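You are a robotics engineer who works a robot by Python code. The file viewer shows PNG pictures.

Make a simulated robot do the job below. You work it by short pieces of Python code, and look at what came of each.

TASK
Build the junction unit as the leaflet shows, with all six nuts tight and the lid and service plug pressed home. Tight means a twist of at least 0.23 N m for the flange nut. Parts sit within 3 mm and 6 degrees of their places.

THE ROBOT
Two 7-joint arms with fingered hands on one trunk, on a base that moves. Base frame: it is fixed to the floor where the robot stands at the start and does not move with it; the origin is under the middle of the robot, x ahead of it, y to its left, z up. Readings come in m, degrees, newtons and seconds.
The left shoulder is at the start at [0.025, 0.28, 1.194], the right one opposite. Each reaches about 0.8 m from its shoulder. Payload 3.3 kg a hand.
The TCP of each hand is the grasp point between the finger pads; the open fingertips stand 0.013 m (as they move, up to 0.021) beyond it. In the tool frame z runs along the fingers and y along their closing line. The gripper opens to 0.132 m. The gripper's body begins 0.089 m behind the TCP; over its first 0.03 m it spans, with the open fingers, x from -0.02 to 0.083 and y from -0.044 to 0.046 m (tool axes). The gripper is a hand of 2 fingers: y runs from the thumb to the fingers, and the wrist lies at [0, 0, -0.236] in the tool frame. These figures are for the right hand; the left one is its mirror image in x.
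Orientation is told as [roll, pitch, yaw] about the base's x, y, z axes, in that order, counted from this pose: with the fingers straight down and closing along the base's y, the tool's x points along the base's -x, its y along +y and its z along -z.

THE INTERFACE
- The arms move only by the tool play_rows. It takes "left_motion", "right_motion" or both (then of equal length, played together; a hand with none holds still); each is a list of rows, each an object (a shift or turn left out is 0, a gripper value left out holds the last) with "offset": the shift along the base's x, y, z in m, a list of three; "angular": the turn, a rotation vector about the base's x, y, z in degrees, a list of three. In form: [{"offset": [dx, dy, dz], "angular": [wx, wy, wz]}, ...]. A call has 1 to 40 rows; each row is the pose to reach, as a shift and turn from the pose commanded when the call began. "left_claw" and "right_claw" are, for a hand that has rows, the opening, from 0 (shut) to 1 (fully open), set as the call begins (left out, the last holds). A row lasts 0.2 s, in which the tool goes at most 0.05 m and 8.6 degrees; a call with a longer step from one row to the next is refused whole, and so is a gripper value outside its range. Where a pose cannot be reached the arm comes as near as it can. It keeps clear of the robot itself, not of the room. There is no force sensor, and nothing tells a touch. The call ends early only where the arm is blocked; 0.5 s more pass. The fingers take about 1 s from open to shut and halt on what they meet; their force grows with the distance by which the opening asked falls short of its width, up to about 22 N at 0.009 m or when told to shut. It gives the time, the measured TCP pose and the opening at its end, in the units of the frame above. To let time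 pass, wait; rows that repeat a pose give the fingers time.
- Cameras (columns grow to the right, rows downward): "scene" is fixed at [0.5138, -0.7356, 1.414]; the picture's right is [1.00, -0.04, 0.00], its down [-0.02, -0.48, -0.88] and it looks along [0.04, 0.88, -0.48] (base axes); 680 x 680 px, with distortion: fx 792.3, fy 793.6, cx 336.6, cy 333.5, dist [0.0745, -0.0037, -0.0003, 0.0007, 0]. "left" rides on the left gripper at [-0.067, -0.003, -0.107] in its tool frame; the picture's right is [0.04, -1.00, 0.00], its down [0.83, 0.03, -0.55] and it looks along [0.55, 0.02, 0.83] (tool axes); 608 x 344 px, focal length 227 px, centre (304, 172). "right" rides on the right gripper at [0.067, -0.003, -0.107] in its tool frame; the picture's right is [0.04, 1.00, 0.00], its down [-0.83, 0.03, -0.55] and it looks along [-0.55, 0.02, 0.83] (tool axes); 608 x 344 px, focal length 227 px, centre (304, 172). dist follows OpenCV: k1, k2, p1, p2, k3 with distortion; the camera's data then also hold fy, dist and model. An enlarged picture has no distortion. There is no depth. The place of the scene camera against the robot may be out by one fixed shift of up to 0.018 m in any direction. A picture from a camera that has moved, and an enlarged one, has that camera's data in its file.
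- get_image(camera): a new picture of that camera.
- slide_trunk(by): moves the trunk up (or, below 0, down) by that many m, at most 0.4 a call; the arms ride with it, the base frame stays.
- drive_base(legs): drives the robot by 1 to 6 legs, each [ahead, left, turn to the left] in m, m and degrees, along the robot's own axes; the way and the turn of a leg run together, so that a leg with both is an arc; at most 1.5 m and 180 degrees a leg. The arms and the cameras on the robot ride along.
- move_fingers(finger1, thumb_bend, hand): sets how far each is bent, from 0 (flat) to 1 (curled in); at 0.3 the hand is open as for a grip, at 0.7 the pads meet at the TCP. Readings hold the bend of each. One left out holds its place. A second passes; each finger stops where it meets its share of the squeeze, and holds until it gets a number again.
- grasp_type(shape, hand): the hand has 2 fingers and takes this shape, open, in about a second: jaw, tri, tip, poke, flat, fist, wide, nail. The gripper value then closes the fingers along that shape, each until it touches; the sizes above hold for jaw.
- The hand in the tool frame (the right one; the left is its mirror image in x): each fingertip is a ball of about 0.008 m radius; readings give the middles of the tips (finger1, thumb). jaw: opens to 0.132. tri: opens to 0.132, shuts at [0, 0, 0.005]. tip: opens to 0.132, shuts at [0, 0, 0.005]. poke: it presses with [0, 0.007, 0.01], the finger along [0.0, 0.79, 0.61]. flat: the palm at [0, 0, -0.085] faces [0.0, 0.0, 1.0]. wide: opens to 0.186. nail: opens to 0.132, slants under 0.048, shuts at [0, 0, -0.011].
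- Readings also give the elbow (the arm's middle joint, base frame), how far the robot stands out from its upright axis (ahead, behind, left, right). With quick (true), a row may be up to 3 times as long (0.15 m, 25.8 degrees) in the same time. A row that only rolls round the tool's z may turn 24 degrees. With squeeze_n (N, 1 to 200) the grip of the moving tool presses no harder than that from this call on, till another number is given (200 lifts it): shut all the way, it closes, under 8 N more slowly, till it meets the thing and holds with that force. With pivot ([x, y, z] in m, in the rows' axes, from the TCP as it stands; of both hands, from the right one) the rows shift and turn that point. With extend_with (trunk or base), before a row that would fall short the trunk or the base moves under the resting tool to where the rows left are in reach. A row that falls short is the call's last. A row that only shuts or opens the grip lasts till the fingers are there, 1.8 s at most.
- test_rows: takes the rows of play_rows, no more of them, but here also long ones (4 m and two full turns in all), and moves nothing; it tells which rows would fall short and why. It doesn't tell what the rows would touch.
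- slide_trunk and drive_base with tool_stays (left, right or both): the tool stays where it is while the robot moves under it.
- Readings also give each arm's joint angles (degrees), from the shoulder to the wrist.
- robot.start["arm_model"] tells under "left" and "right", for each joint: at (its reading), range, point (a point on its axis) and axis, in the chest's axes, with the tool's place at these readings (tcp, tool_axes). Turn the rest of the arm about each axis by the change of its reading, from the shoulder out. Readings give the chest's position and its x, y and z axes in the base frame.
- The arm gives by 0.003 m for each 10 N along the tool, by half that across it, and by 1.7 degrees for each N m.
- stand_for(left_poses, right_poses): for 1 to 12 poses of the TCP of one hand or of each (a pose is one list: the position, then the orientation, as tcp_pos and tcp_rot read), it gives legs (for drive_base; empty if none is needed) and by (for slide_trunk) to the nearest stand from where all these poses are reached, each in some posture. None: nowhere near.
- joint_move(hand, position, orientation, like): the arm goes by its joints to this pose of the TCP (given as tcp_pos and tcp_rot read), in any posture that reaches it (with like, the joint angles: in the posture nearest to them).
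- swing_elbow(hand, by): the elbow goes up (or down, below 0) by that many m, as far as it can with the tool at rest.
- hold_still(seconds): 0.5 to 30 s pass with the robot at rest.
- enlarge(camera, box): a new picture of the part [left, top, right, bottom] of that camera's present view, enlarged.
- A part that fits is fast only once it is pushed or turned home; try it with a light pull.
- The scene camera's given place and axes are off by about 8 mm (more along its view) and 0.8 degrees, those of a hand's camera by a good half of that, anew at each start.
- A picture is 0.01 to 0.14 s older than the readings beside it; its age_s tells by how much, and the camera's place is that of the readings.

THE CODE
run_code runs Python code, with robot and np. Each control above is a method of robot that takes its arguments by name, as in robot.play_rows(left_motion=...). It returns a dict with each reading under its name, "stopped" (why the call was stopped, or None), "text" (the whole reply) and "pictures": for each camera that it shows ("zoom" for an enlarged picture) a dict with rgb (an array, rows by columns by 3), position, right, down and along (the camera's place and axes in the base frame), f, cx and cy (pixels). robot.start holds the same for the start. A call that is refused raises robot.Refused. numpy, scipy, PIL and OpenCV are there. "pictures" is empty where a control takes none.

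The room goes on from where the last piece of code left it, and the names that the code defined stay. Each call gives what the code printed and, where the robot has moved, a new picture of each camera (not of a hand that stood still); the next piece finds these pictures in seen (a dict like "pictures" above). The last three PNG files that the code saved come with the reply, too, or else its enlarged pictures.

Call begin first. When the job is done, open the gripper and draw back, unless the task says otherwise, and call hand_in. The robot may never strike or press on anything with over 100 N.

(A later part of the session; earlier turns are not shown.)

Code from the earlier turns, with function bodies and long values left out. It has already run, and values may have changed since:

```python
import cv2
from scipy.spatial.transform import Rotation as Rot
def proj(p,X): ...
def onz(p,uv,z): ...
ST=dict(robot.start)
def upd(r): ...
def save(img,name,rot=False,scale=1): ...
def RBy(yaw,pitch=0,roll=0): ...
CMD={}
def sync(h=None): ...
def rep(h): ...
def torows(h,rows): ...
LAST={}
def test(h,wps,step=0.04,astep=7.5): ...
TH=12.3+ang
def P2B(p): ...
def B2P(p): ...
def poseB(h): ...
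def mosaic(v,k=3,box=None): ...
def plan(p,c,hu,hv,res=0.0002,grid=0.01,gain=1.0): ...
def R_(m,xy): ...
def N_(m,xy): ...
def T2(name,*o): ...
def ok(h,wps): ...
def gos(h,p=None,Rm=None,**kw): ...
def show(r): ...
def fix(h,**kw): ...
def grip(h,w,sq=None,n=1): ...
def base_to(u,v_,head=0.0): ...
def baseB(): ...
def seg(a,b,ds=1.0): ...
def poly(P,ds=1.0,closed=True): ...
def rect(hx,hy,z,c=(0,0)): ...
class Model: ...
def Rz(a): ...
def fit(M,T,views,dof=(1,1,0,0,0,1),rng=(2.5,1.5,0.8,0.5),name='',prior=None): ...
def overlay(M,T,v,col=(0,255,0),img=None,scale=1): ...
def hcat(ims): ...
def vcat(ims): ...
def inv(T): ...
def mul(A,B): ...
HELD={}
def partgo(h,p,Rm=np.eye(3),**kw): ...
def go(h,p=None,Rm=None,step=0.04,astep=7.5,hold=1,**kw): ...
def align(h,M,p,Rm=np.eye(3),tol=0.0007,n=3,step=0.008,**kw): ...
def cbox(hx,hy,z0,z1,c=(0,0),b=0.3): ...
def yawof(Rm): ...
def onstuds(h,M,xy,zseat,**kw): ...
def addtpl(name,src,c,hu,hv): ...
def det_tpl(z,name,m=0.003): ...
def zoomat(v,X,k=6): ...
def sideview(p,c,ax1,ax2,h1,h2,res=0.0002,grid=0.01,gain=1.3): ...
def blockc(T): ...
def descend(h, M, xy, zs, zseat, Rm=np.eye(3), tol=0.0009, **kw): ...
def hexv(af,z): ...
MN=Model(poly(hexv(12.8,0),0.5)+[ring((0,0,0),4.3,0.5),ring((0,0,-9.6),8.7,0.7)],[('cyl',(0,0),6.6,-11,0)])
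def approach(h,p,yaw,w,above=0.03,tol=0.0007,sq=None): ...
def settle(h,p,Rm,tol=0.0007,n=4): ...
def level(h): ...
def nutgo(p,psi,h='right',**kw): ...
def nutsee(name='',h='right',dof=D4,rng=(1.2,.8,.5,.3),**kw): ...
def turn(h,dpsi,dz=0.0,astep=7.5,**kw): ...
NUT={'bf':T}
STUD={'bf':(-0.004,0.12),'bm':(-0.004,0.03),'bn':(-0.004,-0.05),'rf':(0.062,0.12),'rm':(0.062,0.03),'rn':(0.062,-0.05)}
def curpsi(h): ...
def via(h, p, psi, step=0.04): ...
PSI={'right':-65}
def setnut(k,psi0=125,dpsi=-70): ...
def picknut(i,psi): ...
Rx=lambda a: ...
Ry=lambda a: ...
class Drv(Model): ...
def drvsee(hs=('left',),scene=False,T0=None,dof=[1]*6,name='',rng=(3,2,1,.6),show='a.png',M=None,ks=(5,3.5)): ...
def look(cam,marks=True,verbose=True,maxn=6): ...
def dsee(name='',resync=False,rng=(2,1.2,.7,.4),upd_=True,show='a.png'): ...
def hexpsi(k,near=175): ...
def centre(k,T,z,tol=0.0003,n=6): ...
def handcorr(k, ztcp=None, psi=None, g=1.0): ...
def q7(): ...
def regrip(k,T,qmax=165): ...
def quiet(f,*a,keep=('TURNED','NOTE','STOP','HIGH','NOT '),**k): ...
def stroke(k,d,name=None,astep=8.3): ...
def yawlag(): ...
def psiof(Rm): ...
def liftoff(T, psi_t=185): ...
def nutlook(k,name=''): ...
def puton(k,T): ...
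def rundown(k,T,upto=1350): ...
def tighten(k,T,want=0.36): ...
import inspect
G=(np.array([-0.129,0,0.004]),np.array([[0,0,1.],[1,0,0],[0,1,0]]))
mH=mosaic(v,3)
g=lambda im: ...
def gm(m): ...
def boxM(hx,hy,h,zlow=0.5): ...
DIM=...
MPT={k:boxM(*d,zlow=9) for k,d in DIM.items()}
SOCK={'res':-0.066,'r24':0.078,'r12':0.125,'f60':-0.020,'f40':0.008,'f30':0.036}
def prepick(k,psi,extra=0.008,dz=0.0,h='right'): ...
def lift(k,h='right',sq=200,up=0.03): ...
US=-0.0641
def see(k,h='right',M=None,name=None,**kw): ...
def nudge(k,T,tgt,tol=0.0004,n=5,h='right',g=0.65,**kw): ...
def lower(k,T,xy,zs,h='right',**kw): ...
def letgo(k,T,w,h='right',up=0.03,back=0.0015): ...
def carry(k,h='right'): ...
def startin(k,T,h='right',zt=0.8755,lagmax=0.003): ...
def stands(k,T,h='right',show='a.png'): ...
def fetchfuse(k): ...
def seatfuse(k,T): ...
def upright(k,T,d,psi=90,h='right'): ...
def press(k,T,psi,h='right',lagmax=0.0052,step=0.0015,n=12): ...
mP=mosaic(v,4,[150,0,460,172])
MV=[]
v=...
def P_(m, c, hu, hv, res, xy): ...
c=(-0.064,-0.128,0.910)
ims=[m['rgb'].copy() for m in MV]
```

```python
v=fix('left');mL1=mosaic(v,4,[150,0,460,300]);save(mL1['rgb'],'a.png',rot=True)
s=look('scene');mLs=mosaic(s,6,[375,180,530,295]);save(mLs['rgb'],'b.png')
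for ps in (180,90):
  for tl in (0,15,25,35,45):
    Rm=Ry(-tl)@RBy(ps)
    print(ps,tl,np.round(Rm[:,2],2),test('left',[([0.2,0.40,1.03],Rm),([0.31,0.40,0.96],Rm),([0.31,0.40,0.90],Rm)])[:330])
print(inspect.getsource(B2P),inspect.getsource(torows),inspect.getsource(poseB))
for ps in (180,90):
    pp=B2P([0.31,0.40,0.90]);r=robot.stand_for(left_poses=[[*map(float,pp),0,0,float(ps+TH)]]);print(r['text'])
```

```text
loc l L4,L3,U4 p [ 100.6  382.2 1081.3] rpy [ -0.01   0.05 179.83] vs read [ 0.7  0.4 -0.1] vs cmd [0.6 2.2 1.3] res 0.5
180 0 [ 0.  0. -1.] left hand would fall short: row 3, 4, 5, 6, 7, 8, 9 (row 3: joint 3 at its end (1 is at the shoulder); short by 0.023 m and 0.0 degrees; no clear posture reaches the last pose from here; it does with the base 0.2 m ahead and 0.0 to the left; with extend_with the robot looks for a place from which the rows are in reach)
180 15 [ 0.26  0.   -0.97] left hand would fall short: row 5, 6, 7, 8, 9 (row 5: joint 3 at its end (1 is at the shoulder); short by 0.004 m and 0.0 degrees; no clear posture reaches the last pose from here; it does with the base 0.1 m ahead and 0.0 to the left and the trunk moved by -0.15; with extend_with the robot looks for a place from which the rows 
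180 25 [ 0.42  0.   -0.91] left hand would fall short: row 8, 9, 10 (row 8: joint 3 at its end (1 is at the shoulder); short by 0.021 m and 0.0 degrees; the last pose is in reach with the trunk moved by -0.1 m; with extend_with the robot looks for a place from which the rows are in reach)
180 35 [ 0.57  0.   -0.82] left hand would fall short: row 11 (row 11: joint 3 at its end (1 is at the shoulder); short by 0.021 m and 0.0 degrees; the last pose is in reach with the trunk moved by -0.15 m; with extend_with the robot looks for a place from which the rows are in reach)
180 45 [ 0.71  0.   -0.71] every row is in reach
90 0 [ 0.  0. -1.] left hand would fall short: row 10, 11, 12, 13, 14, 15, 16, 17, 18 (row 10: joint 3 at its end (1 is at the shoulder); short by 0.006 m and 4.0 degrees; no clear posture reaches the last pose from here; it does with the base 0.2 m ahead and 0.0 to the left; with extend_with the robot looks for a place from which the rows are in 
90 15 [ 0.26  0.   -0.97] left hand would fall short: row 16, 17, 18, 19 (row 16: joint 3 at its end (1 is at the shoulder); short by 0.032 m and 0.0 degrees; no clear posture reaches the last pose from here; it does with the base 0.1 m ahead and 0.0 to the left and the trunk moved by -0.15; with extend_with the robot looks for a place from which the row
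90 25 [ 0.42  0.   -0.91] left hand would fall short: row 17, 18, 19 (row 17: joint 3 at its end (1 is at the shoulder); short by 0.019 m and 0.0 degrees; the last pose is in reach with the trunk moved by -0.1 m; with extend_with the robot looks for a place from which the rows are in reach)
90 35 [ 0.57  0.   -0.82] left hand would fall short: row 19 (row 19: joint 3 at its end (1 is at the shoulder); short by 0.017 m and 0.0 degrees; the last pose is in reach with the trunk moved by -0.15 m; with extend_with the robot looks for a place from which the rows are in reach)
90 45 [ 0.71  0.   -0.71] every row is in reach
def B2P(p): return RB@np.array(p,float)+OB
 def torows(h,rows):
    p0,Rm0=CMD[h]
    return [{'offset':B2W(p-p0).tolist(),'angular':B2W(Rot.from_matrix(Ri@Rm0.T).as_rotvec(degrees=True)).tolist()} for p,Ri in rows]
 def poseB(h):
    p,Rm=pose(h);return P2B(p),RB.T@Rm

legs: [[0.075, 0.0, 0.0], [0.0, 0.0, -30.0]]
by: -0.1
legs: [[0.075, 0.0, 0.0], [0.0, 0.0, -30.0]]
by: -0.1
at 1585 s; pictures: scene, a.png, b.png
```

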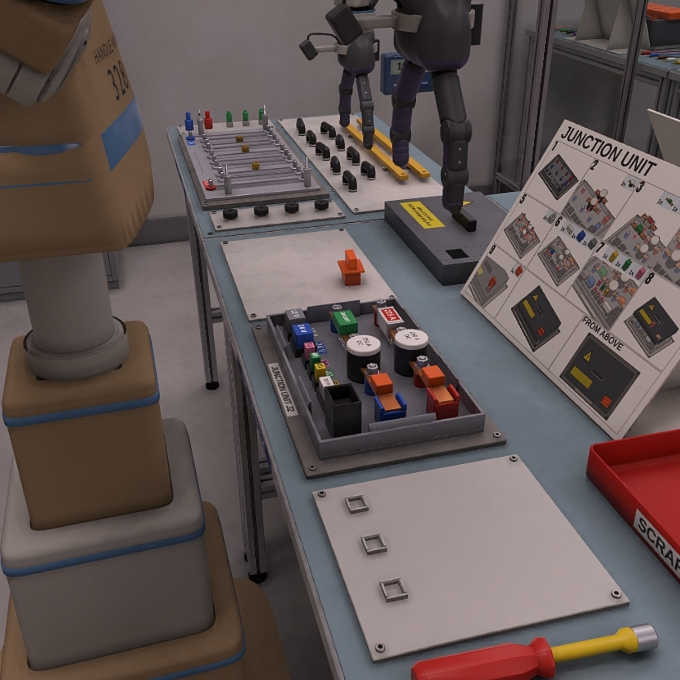

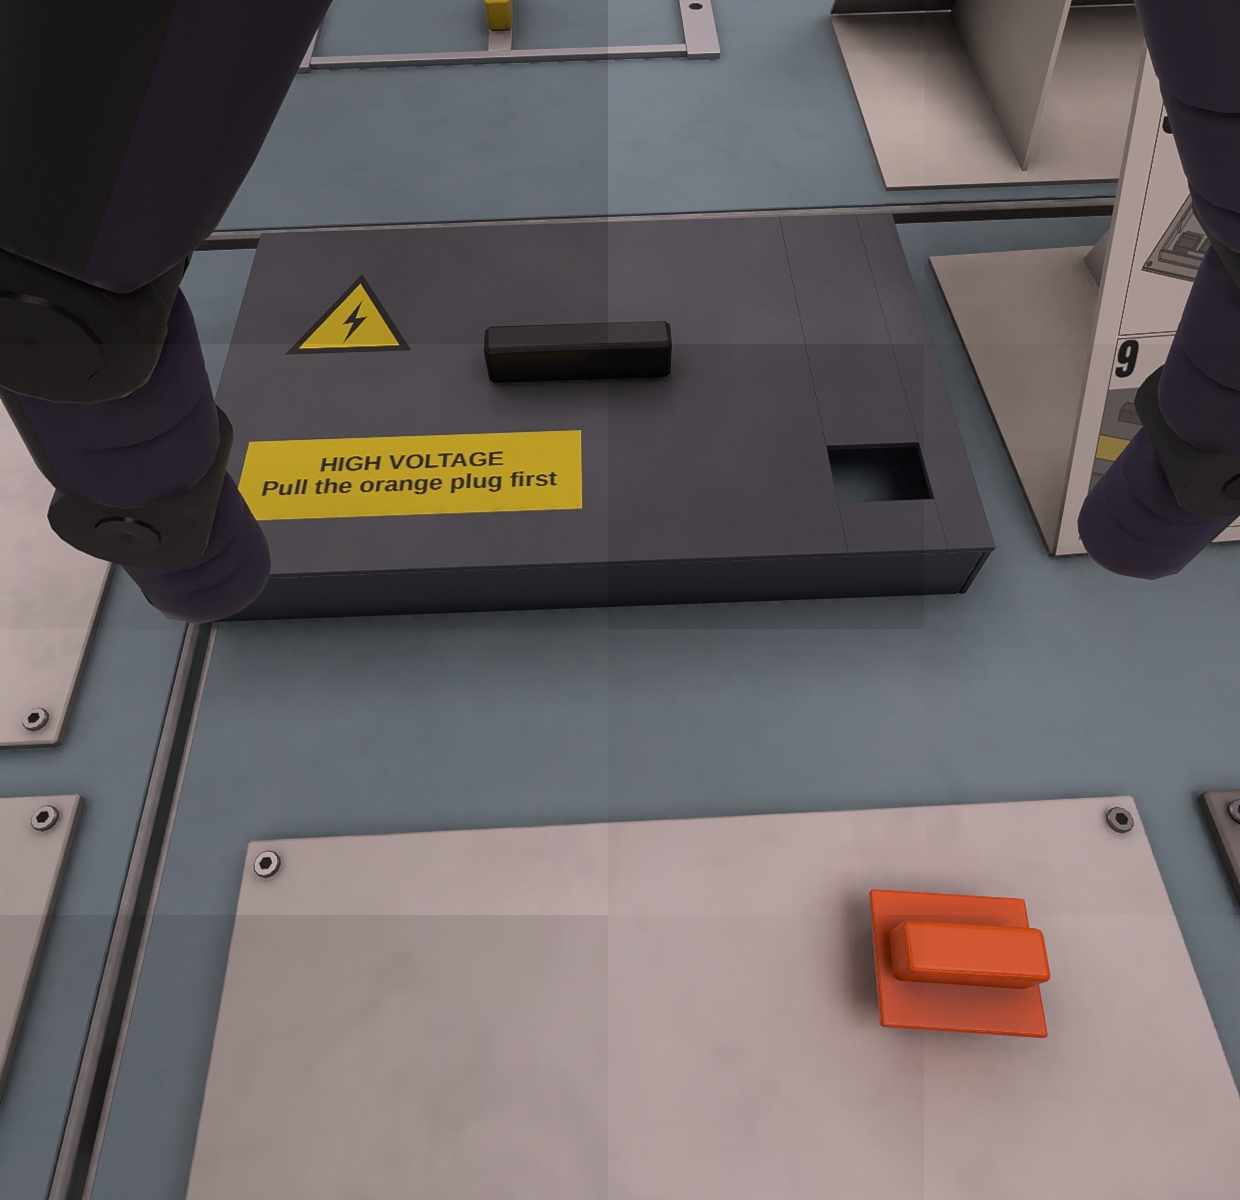

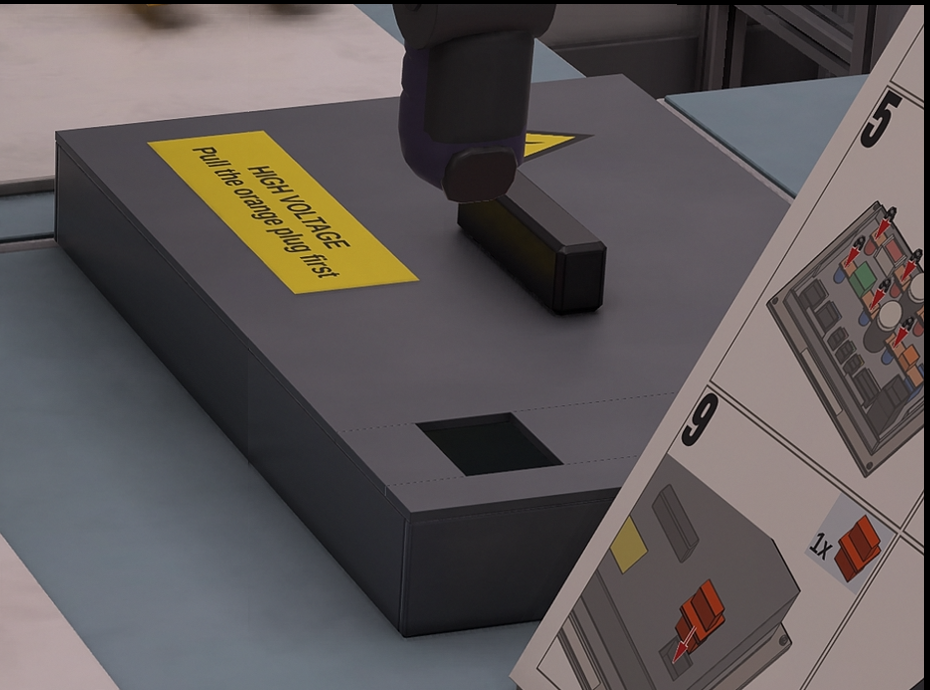

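```python
L={}
for n,a,b in (('nr top',(994,547),(410,514)),('nr bot',(964,593),(404,636)),('fl top',(261,234),(623,74)),('hole nl',(843,502),(416,423)),('hole fl',(826,446),(512,413)),('hole nr',(934,498),(466,476)),('hole fr',(919,443),(562,465)),('handle nr top',(667,341),(562,246)),('handle fr top',(665,321),(597,241)),('handle nr bot',(669,376),(558,314)),('lab nr',(582,508),(296,293)),('lab fr',(581,430),(420,281)),('lab fl',(250,442),(264,131))):
    L[n]=T2(n,R_(mL1,a),N_(mLs,b))
print(np.round(onz(*R_(mL1,(891,214)),0.8875)*1000,1),np.round(onz(*N_(mLs,(56,131)),0.8875)*1000,1))
save(plan(gm(mL1),(0.31,0.40,0.8875),0.11,0.17,0.00025,grid=0.02),'a.png')
save(plan(gm(mL1),(0.31,0.40,L['handle nr top'][2]),0.02,0.05,0.0001),'b.png')
```

```text
nr top [208.3 242.2 887.8] [0.12 0.12]
nr bot [208.5 242.6 850.8] [0.13 0.13]
fl top [411.8 560.3 887.7] [0.23 0.23]
hole nl [231.8 297.2 889.2] [0.1 0.1]
hole fl [261.4 298.7 887.9] [0.24 0.24]
hole nr [231.9 260.2 888.5] [0.13 0.13]
hole fr [260.1 259.8 888.4] [0.06 0.06]
handle nr top [303.2 363.1 910.3] [0.18 0.18]
handle fr top [314.5 363.2 910.7] [0.33 0.33]
handle nr bot [302.7 361.6 889.4] [0.03 0.03]
lab nr [235.  401.7 888.7] [0.22 0.22]
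lab fr [274.9 401.2 888.3] [0.07 0.07]
lab fl [276.3 541.3 888.3] [0.11 0.11]
[408.5 239.7 887.5] [212.3 563.9 887.5]
at 1585 s; pictures: a.png, b.png
```

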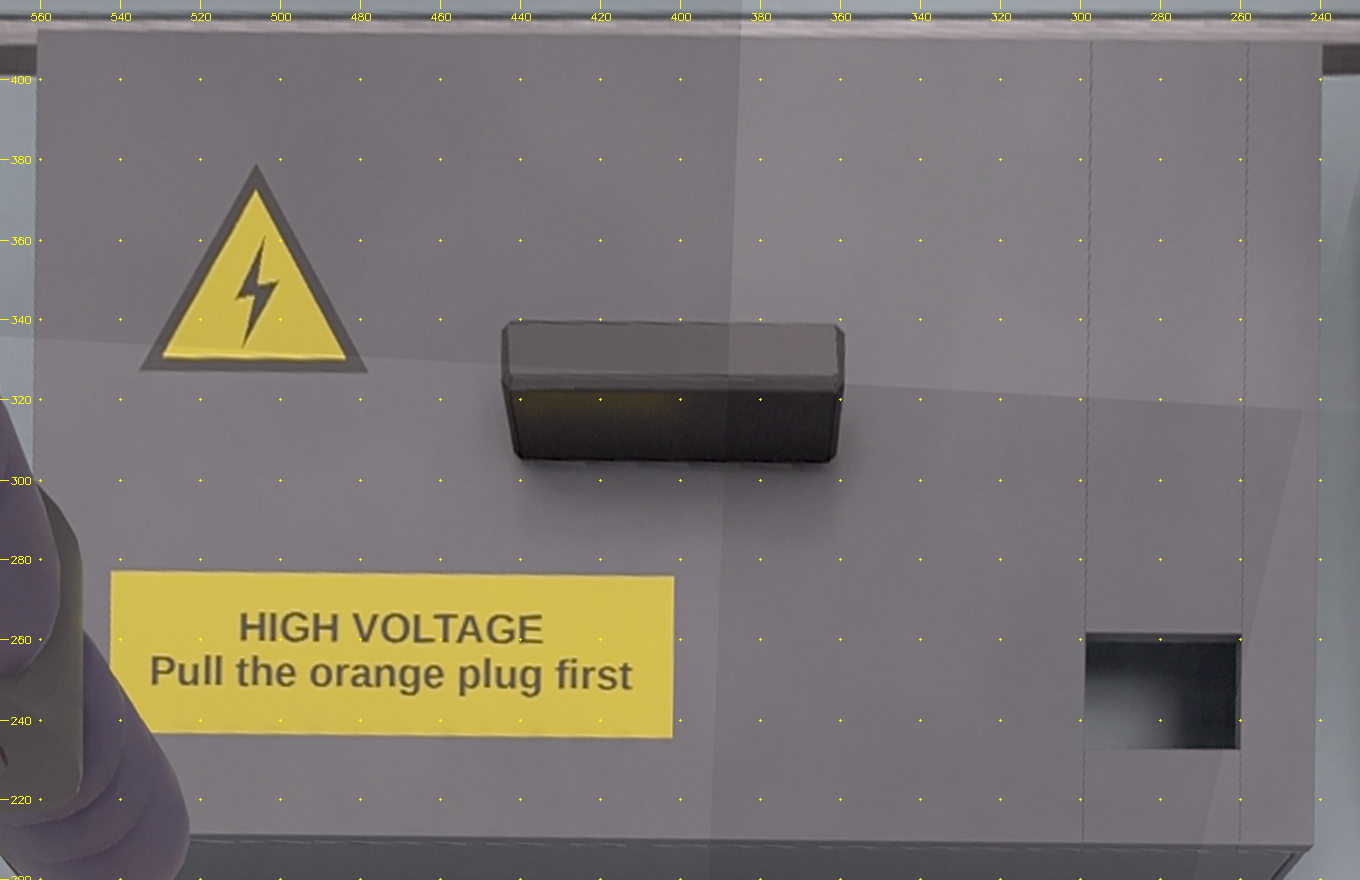

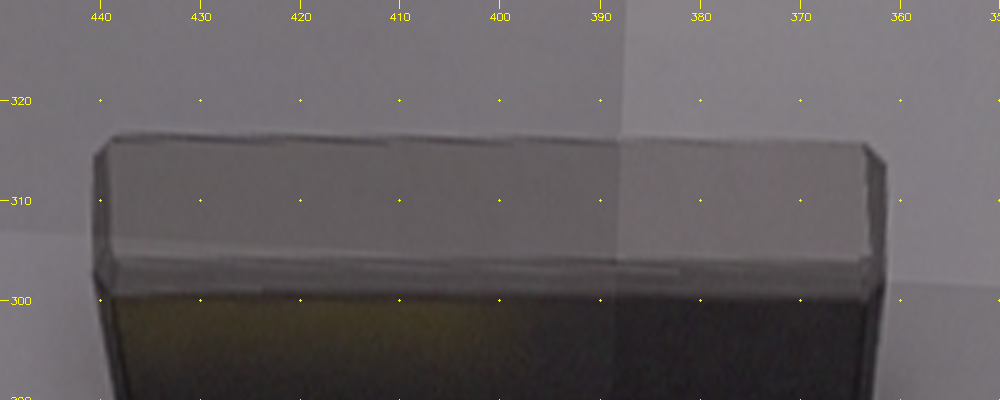

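```python
e=poly(rect(100,160,37),2.0)+poly(rect(100,160,0.2),2.0)
for x,y,_ in rect(100,160,0): e.append(seg((x,y,1),(x,y,36)))
e+=poly(rect(14.5,19.5,37,(-62.5,-122)))+poly(rect(20,70,37,(-54,70)),1.5)+poly(rect(6,38,59),1.5)
ML=Model(e,[('box',(-100,-160,0),(100,160,37)),('box',(-8,-40,37),(8,40,59))])
TL=fit(ML,(np.array([0.3098,0.4012,0.851]),Rz(-0.5)),[mL1,mLs],dof=[1,1,1,0,0,1],rng=(2,1.2,.8,.5),name='lid')
save(hcat([overlay(ML,TL,mL1)[::-1,::-1][150:700],overlay(ML,TL,mLs)]),'a.png')
gos('right',[-0.05,-0.30,1.25],RBy(0),quiet=True)
PSI['left']=180;via('left',[0.08,0.40,1.15],0)
show(upd(robot.slide_trunk(by=-0.1)));sync();fix('left');rep('left')
for tl in (15,20,25,30,35):
    Rm=Ry(-tl)@RBy(0)
    print(tl,test('left',[([0.2,0.40,1.03],Rm),([0.31,0.40,0.99],Rm),([0.31,0.40,0.90],Rm),([0.31,0.40,1.0],Rm),([0.05,0.36,1.02],Rm)])[:330])
```

```text
fit lid [309.63 401.11 851.51] rpy [ 0.    0.   -0.42] n [1111, 1038] med 0.13
t 1593.3 None [] chest [-0.3537  0.1022  1.2325] head 0.6399815152864576 [-0.513, 0.248]
loc l L4,L3,U4,L2 p [  79.3  397.9 1049.6] rpy [0.21 0.06 0.07] vs read [-0.2 -0.2  0.4] vs cmd [-0.7 -0.7  1.1] res 0.8
l t1593 p [0.08   0.3986 1.0485] rpy [0.2 0.2 0. ] err mm [ 0.7  0.7 -1.1] deg [-0.01  0.14 -0.03] open 0.1193 q [122.9, 28.0, -118.6, 83.8, -81.1, 28.7, -129.6]
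15 left hand would fall short: row 6, 7, 8, 9, 10, 11, 12, 13, 14 (row 6: joint 3 at its end (1 is at the shoulder); short by 0.022 m and 0.0 degrees; another posture of the arm reaches the last pose; with extend_with the robot looks for a place from which the rows are in reach)
20 left hand would fall short: row 7, 8, 9, 10, 11, 12, 13 (row 7: joint 3 at its end (1 is at the shoulder); short by 0.032 m and 0.0 degrees; another posture of the arm reaches the last pose; with extend_with the robot looks for a place from which the rows are in reach)
25 left hand would fall short: row 7, 8, 9, 10, 11, 12, 13 (row 7: joint 3 at its end (1 is at the shoulder); short by 0.006 m and 0.0 degrees; another posture of the arm reaches the last pose; with extend_with the robot looks for a place from which the rows are in reach)
30 every row is in reach
35 every row is in reach
at 1593 s; pictures: scene, right, left
```

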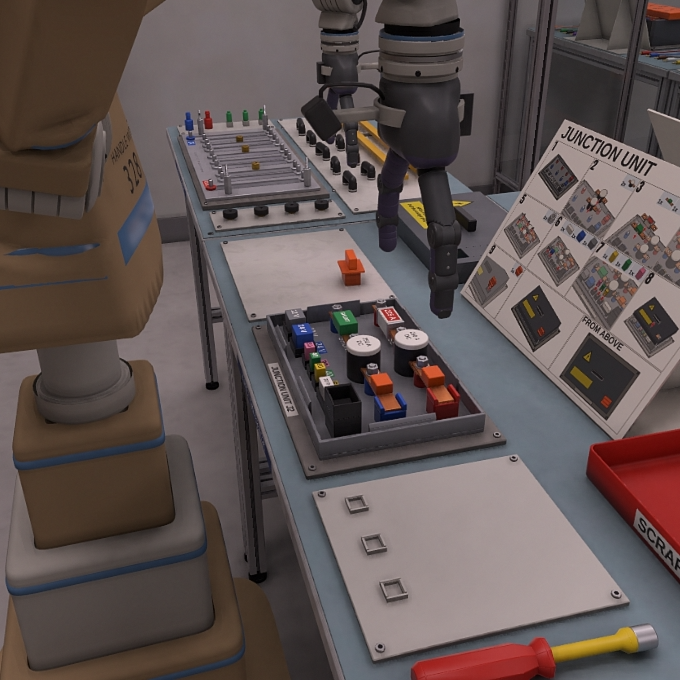

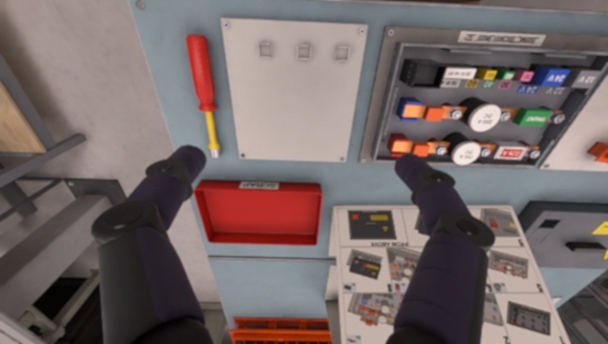

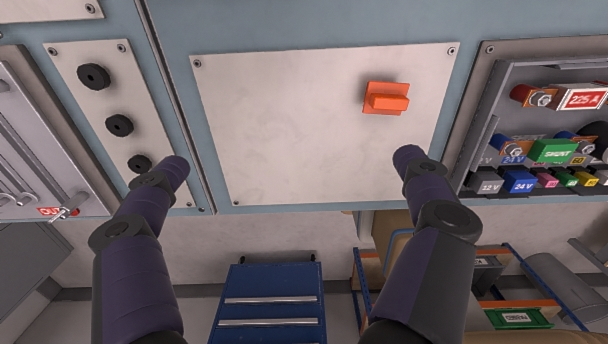

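```python
RT=Ry(-32)@RBy(0)
for bu,bv in ((-0.52,-0.14),(-0.48,-0.16),(-0.50,-0.2)):
    d=baseB()[:2]-[bu,bv];print(bu,bv,test('left',[([0.2,0.40,1.03],RT),([d[0],d[1],1.03],RT),([d[0],d[1],0.92],RT)])[:200])
grip('left',0.097)
Rg=TL[1]@RT;pb=TL[0]+TL[1]@[0.0005,0,0.0502];pg=pb-Rg[:,2]*0.005
gos('left',[0.2,0.40,1.03],RT,quiet=True);gos('left',pg+[0,0,0.05],Rg,quiet=True);v=fix('left')
def lidsee(T,hs=('left',),scene=True,dof=[1]*6,rng=(3,2,1.2,.7),name='lid',show='a.png',prior=None,k=2):
    vs=[];V={}
    for h in hs:
        v=V[h]=look(h);vs.append(mosaic(v,k))
    if scene:
        s=look('scene');uv=np.atleast_2d(proj(s,ML.P@T[1].T+T[0]));b=np.r_[uv.min(0)-12,uv.max(0)+22].astype(int).clip(0,680)
        vs.append(mosaic(s,4,list(b)))
    T=fit(ML,T,vs,dof=dof,rng=rng,name=name,prior=prior);V['vs']=vs
    if show: save(hcat([overlay(ML,T,x) for x in vs]),show)
    return T,V
TL,V=lidsee(TL,dof=[1,1,1,0,0,1])
```

```text
-0.52 -0.14 every row is in reach
-0.48 -0.16 every row is in reach
-0.5 -0.2 every row is in reach
open 0.0929 [0.41, 0.43] [[0.0005, 0.0557, 0.0059], [-0.0001, -0.0575, 0.0056]]
loc l  p [311.5 401.2 953. ] rpy [ -0.03 -31.9   -0.35] vs read [0. 0. 0.] vs cmd [ 4.   0.1 -2.9] res 0.0
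loc l  p [311.5 401.2 953. ] rpy [ -0.03 -31.9   -0.35] vs read [0. 0. 0.] vs cmd [0. 0. 0.] res 0.0
fit lid [309.82 401.39 851.23] rpy [ 0.    0.   -0.55] n [690, 818] med 0.13
at 1598 s; pictures: scene, left
```

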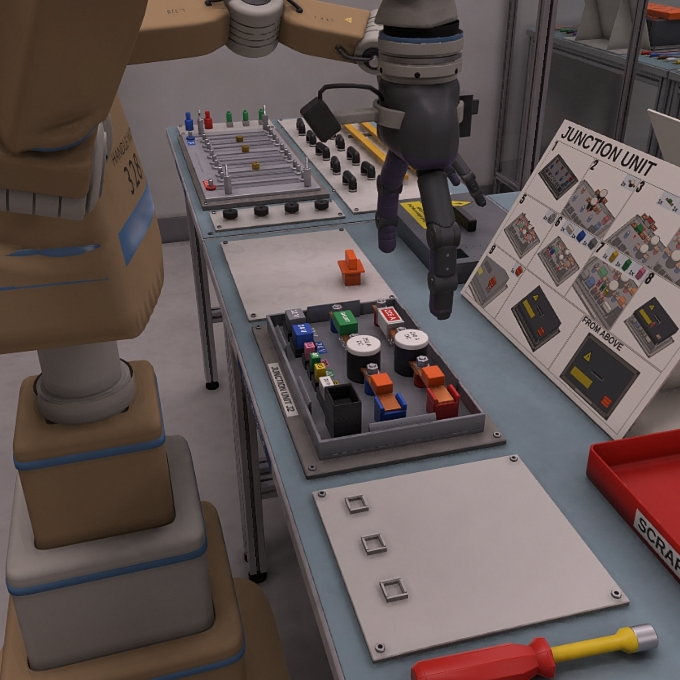

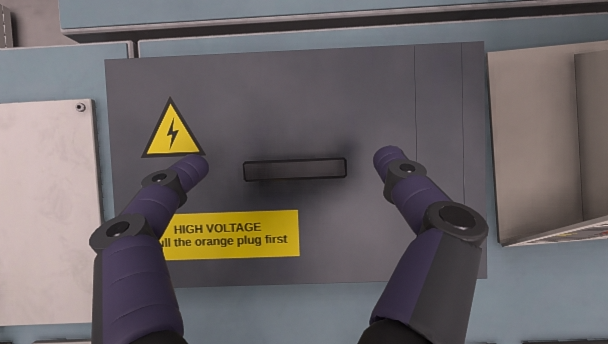

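```python
def lidsee(T,hs=('left',),scene=True,dof=[1]*6,rng=(3,2,1.2,.7),name='lid',show='a.png',prior=None,k=2):
    vs=[];V={}
    for h in hs:
        v=V[h]=look(h);vs.append(mosaic(v,k))
    if scene:
        s=look('scene');uv=np.atleast_2d(proj(s,ML.P@T[1].T+T[0]));b=np.r_[uv.min(0)-12,uv.max(0)+32].astype(int).clip(0,680)
        vs.append(mosaic(s,4,list(b)))
    T=fit(ML,T,vs,dof=dof,rng=rng,name=name,prior=prior);V['vs']=vs
    if show:
        im=hcat([overlay(ML,T,x) for x in vs]);save(im,show,scale=min(1,1900/im.shape[1]))
    return T,V
gos('right',[-0.12,-0.42,1.12],RBy(0),quiet=True)
grip('left',0.10)
Rg=TL[1]@RT;pb=TL[0]+TL[1]@[0.0005,0,0.0505];pg=pb-Rg[:,2]*0.005
go('left',pg+[0,0,0.02],Rg,step=0.012,quiet=True);v=fix('left')
go('left',pg+[0,0,0.006],Rg,step=0.005,quiet=True);v=fix('left')
v=settle('left',pg,Rg,0.0008)
TL2,V=lidsee(TL,dof=[1,1,1,0,0,1]);v=V['left']
G=mul(inv(TL2),v['T']);print('ball mid in lid',np.round((G[0]+G[1][:,2]*0.005)*1000,2))
TLh=fit(ML,TL2,V['vs'][:1],dof=[1,1,1,0,0,1],rng=(1.2,.7));G=mul(inv(TLh),v['T']);print('hand cam only',np.round((G[0]+G[1][:,2]*0.005)*1000,2))
```

```text
right hand would fall short: row 1, 2, 3, 4 (row 1: joint 3, 5 at its end (1 is at the shoulder); short by 0.032 m and 0.0 degrees; another posture of the arm reaches the last pose; with extend_with the robot looks for a place from which the rows are in reach)
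Traceback (most recent call last):
  File "code144", line 12, in <module>
    gos('right',[-0.12,-0.42,1.12],RBy(0),quiet=True)
    ~~~^^^^^^^^^^^^^^^^^^^^^^^^^^^^^^^^^^^^^^^^^^^^^^
  File "code19", line 23, in gos
    if not ok(h,[(p,Rm)]): raise RuntimeError('unreachable')
                           ^^^^^^^^^^^^^^^^^^^^^^^^^^^^^^^^^
RuntimeError: unreachable
at 1598 s; pictures: scene
```

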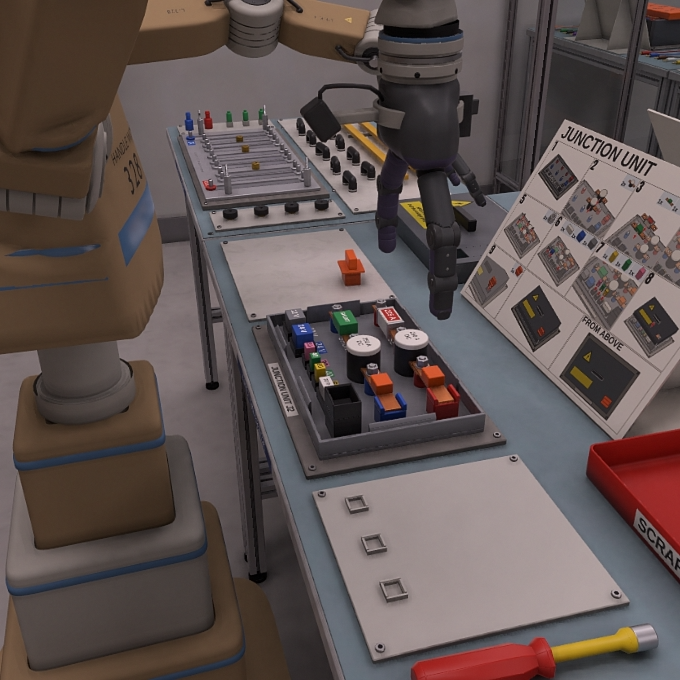

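```python
rep('right');print(P2B(ST['right_elbow']))
for p in ([0.07,-0.33,1.03],[0.05,-0.33,1.05],[0.03,-0.28,1.03],[0.0,-0.25,1.0]):
    if ok('right',[(p,RBy(0))]): go('right',p,RBy(0));break
print(P2B(ST['right_elbow']))
fix('left');grip('left',0.10)
Rg=TL[1]@RT;pb=TL[0]+TL[1]@[0.0005,0,0.0505];pg=pb-Rg[:,2]*0.005
go('left',pg+[0,0,0.02],Rg,step=0.012,quiet=True);v=fix('left')
go('left',pg+[0,0,0.006],Rg,step=0.005,quiet=True);v=fix('left')
v=settle('left',pg,Rg,0.0008)
TL2,V=lidsee(TL,dof=[1,1,1,0,0,1]);v=V['left']
G=mul(inv(TL2),v['T']);print('ball mid in lid',np.round((G[0]+G[1][:,2]*0.005)*1000,2))
TLh=fit(ML,TL2,V['vs'][:1],dof=[1,1,1,0,0,1],rng=(1.2,.7));G=mul(inv(TLh),v['T']);print('hand cam only',np.round((G[0]+G[1][:,2]*0.005)*1000,2))
```

```text
r t1598 p [-0.051  -0.3006  1.1497] rpy [ 0.1  0.  -0.2] err mm [-1.3  0.1 -1.6] deg [0. 0. 0.] open 0.1097 q [167.0, 45.8, -146.3, 111.3, -83.8, 44.2, 43.5]
[-0.2571 -0.3759  1.4347]
r t1600 p [ 0.0705 -0.3308  1.031 ] rpy [ 0.1  0.  -0.2] err mm [ 0.5 -0.8  1. ] deg [ 0.1  -0.   -0.16] open 0.1097 q [132.5, 41.4, -142.6, 83.0, -71.5, 32.2, 33.5]
[-0.1435 -0.3582  1.3672]
loc l  p [311.8 401.3 953.5] rpy [ -0.03 -31.94  -0.35] vs read [0. 0. 0.] vs cmd [0.3 0.1 0.5] res 0.0
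open 0.0993 [0.4, 0.41] [[0.0, 0.0583, 0.0067], [0.0003, -0.059, 0.0048]]
loc l  p [303.9 402.6 927.2] rpy [ -0.02 -31.93  -0.38] vs read [0. 0. 0.] vs cmd [-3.8  1.2  1.2] res 0.0
loc l  p [307.1 401.6 911.8] rpy [  0.04 -32.02  -0.75] vs read [0. 0. 0.] vs cmd [-0.6  0.2 -0.2] res 0.0
loc l  p [308.6 400.6 905.7] rpy [  0.03 -32.12  -0.77] vs read [0. 0. 0.] vs cmd [ 0.9 -0.8 -0.2] res 0.0
loc l  p [308.5 400.4 905.6] rpy [  0.03 -32.11  -0.78] vs read [0. 0. 0.] vs cmd [ 0.6 -0.7 -0.3] res 0.0
loc l  p [307.7 402.3 905.2] rpy [ -0.03 -31.98  -0.75] vs read [0. 0. 0.] vs cmd [-0.2  1.2 -0.7] res 0.0
loc l  p [306.3 400.3 906.8] rpy [  0.04 -32.08  -0.78] vs read [0. 0. 0.] vs cmd [-1.4 -1.4  1.1] res 0.0
loc l  p [306.3 400.3 906.8] rpy [  0.04 -32.08  -0.78] vs read [0. 0. 0.] vs cmd [0. 0. 0.] res 0.0
fit lid [309.4  400.57 851.32] rpy [ 0.    0.   -0.56] n [669, 1084] med 0.17
ball mid in lid [-0.47 -0.29 51.24]
fit  [309.43 400.5  851.24] rpy [ 0.    0.   -0.57] n [661] med 0.06
hand cam only [-0.5  -0.22 51.32]
at 1606 s; pictures: scene, right, left, a.png
```

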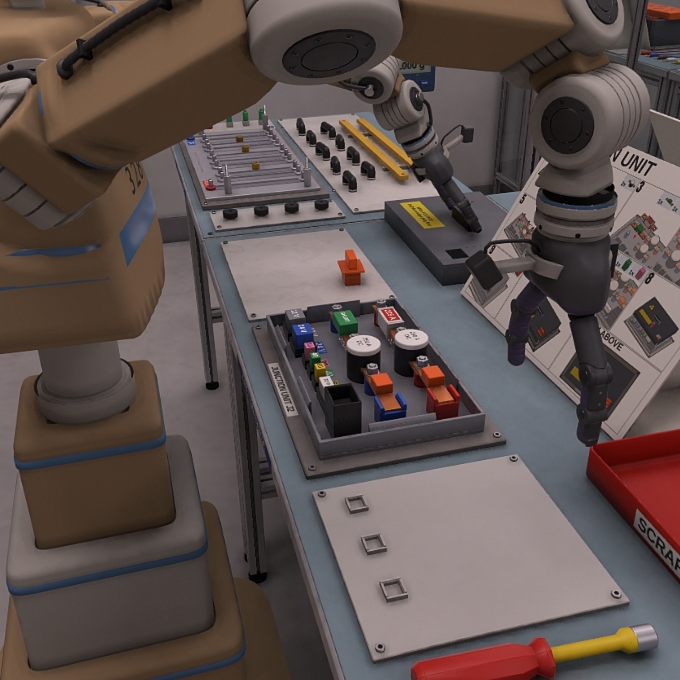

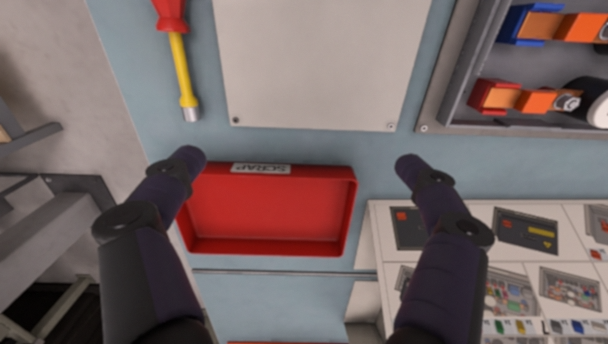

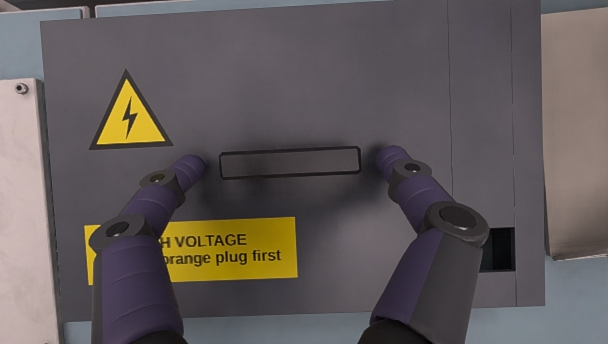

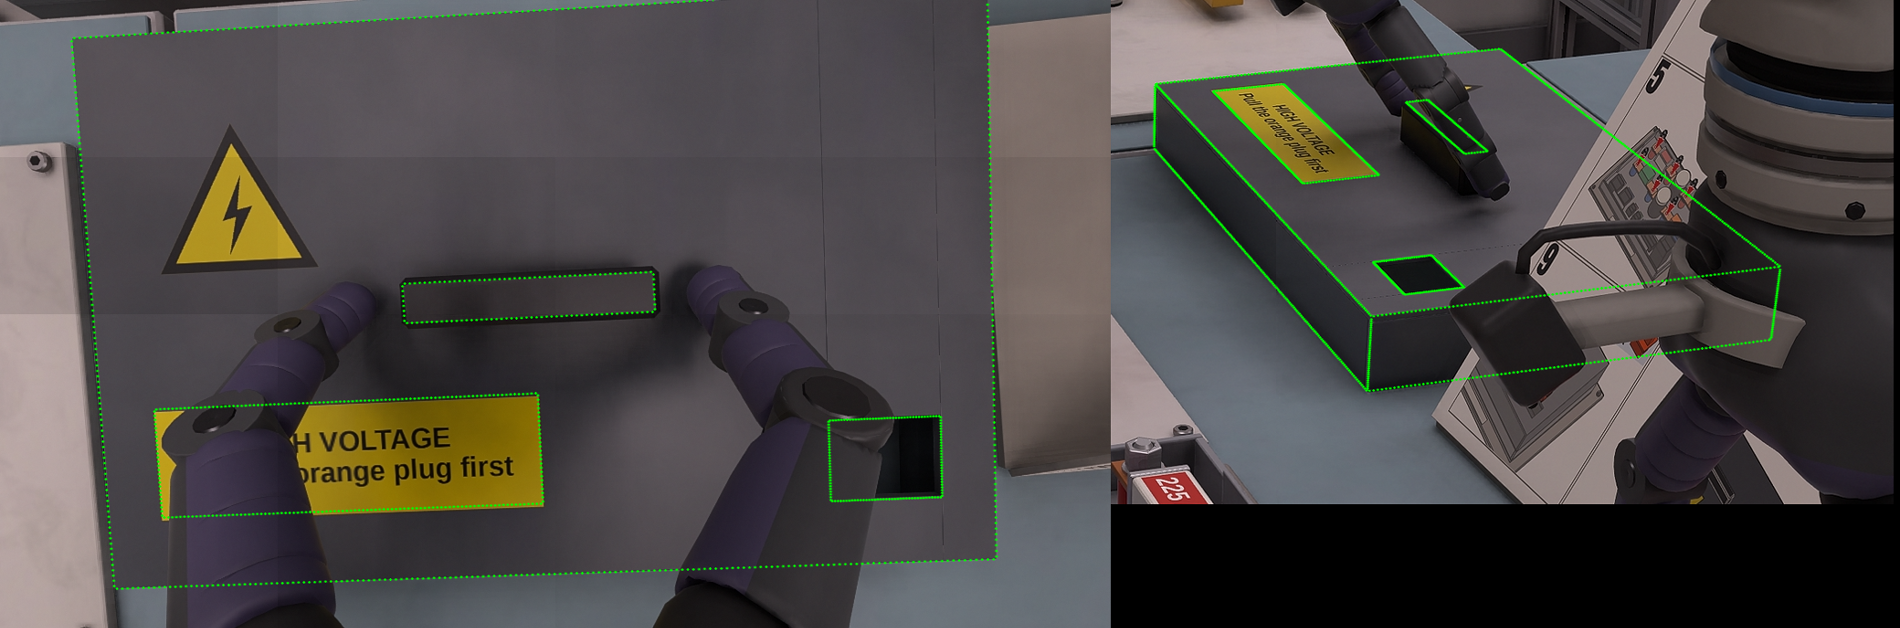

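```python
for i in range(3):
    e=np.array([0.0008,0,0.0505])-(G[0]+G[1][:,2]*0.005)
    if np.abs(e).max()<0.0006: break
    go('left',CMD['left'][0]+e*0.7,step=0.002,quiet=True)
    TLh,V=quiet(lidsee,TLh,scene=False,dof=[1,1,1,0,0,1],rng=(2,1.2,.7),show=None,keep=());G=mul(inv(TLh),V['left']['T']);print('ball mid',np.round((G[0]+G[1][:,2]*0.005)*1000,2))
grip('left',0.0,sq=200,n=3)
HELD['left']=inv(G)
def lidheld(name='lid',rng=(4,2.5,1.5,.8),resync=False,**kw):
    v=look('left',verbose=False);T=mul(v['T'],HELD['left']);T,V=quiet(lidsee,T,rng=rng,keep=(),**kw);v=V['left'];Gn=mul(inv(v['T']),T)
    print(name,'p',np.round(T[0]*1000,1),'rpy',np.round(Rot.from_matrix(T[1]).as_euler('xyz',degrees=True),2),'slip',np.round((Gn[0]-HELD['left'][0])*1000,1),np.round(Rot.from_matrix(Gn[1]@HELD['left'][1].T).as_rotvec(degrees=True),1),'open',ST['left_opening'],'lag',np.round((v['T'][0]-CMD['left'][0])*1000,1),'n',v['n'])
    HELD['left']=Gn;LAST['v']=v;LAST['V']=V
    if resync: CMD['left']=[v['T'][0].copy(),v['T'][1].copy()]
    return T
T=lidheld('gripped')
go('left',CMD['left'][0]+[0,0,0.012],step=0.002,quiet=True);T=lidheld('lifted')
```

```text
ball mid [ 0.52  0.58 50.75]
open 0.0722 [0.49, 0.47] [[-0.0004, 0.0411, 0.0052], [0.0005, -0.0482, 0.0047]]
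gripped p [309.6 401.2 851.2] rpy [ 0.01 -0.08 -0.42] slip [ 0.1 -1.1 -0.3] [-0.1 -0.1 -0.1] open 0.0722 lag [ 0.6  2.4 -0.3] n 0
lifted p [308.7 399.1 863.3] rpy [ 0.03 -0.03 -0.46] slip [ 0.1 -0.1  0.2] [0.1 0.1 0.1] open 0.0722 lag [-0.4  0.4  0. ] n 0
at 1611 s; pictures: scene, left, a.png
```

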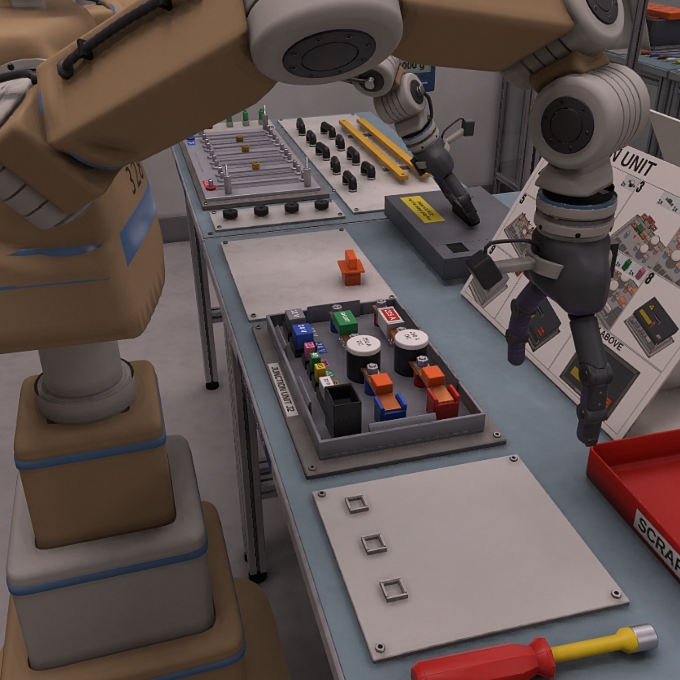

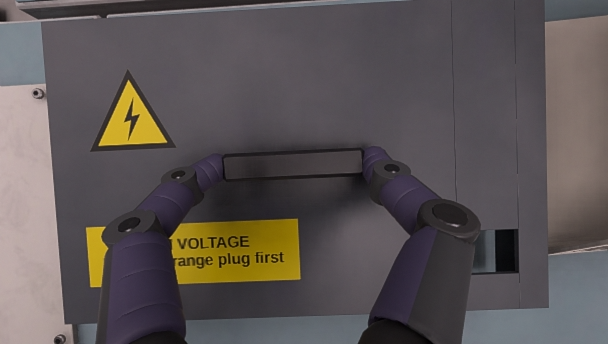

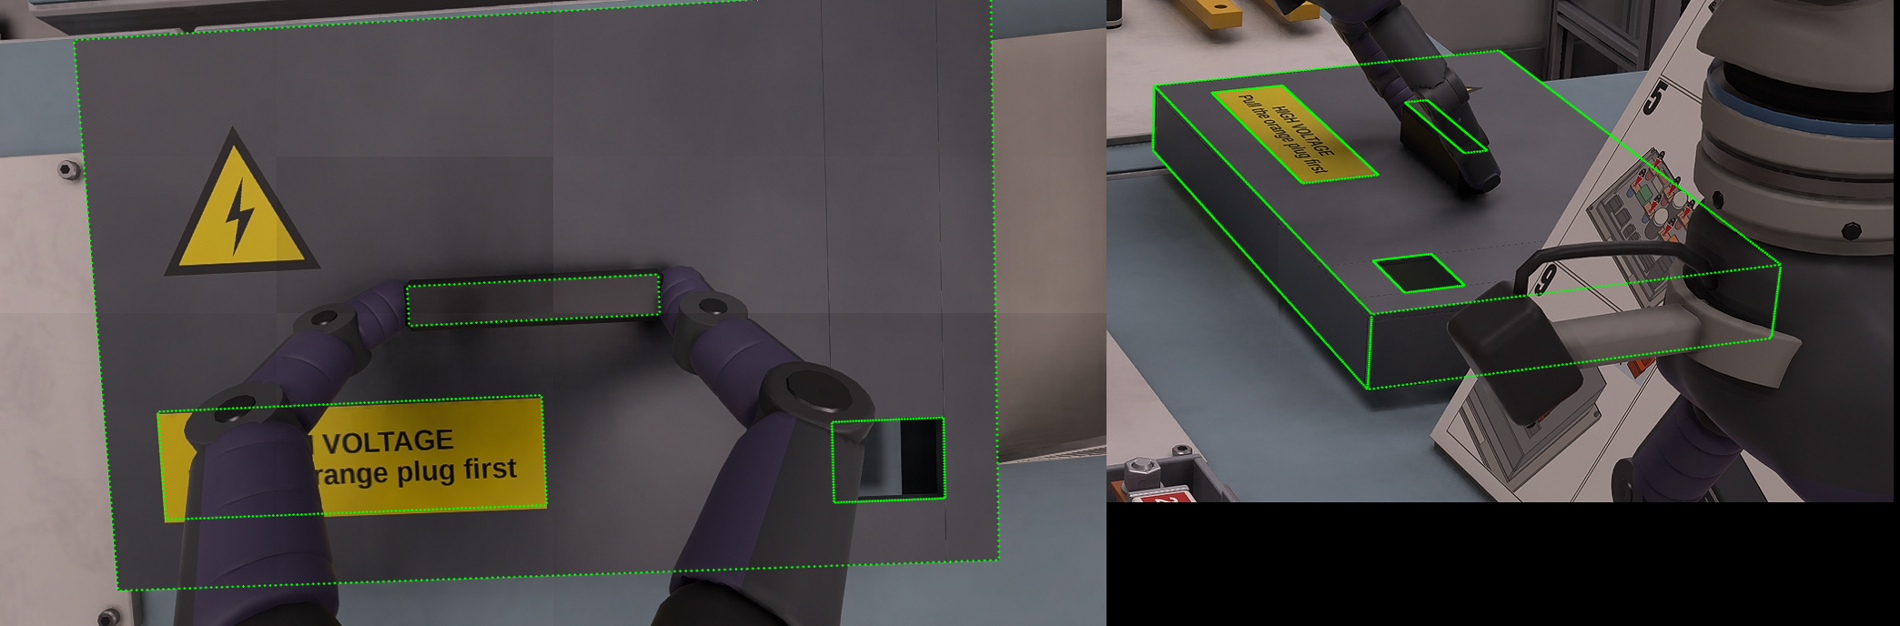

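```python
partgo('left',[0.295,0.403,0.94],np.eye(3),step=0.012);T=lidheld('up')
partgo('left',[0.12,0.38,0.945],np.eye(3),step=0.02);T=lidheld('back',resync=True)
gos('right',[0.09,-0.10,1.03],RBy(0),quiet=True);print(P2B(ST['right_elbow']))
base_to(-0.48,-0.15);fix('left');fix('right');T=lidheld('moved',resync=True);print(P2B(ST['right_elbow']))
```

```text
up p [297.3 403.7 940.3] rpy [ 0.07 -0.25  0.01] slip [0.  0.  0.2] [-0.1 -0.1 -0. ] open 0.0722 lag [2.1 0.7 0.4] n 3
back p [119.5 380.  947.3] rpy [-0.18  0.18  0.03] slip [-0.  -0.1  0.1] [-0.   0.1  0. ] open 0.0722 lag [-0.5  0.4  2.4] n 0
[-0.0793 -0.2288  1.3645]
base [-0.4769 -0.1534  0.84  ] None
loc l U3,U1,R3,R2 p [   0.9  122.  1001.7] rpy [ -0.47 -31.79   0.01] vs read [ 0.4 -0.5 -0.3] vs cmd [-0.1 -0.9 -1.1] res 1.6
loc r R2,U1,R4,R3 p [ -27.1 -358.2 1029.2] rpy [ 0.09 -0.02 -0.05] vs read [0.3 0.4 0.1] vs cmd [-0.1 -0.3 -0.2] res 0.5
moved p [  2.5 119.9 946.7] rpy [-0.32  0.38 -0.03] slip [ 0.1  0.1 -0.3] [0.1 0.2 0. ] open 0.072 lag [-0. -0. -0.] n 4
[-0.2003 -0.4899  1.3717]
at 1621 s; pictures: scene, right, left, a.png
```

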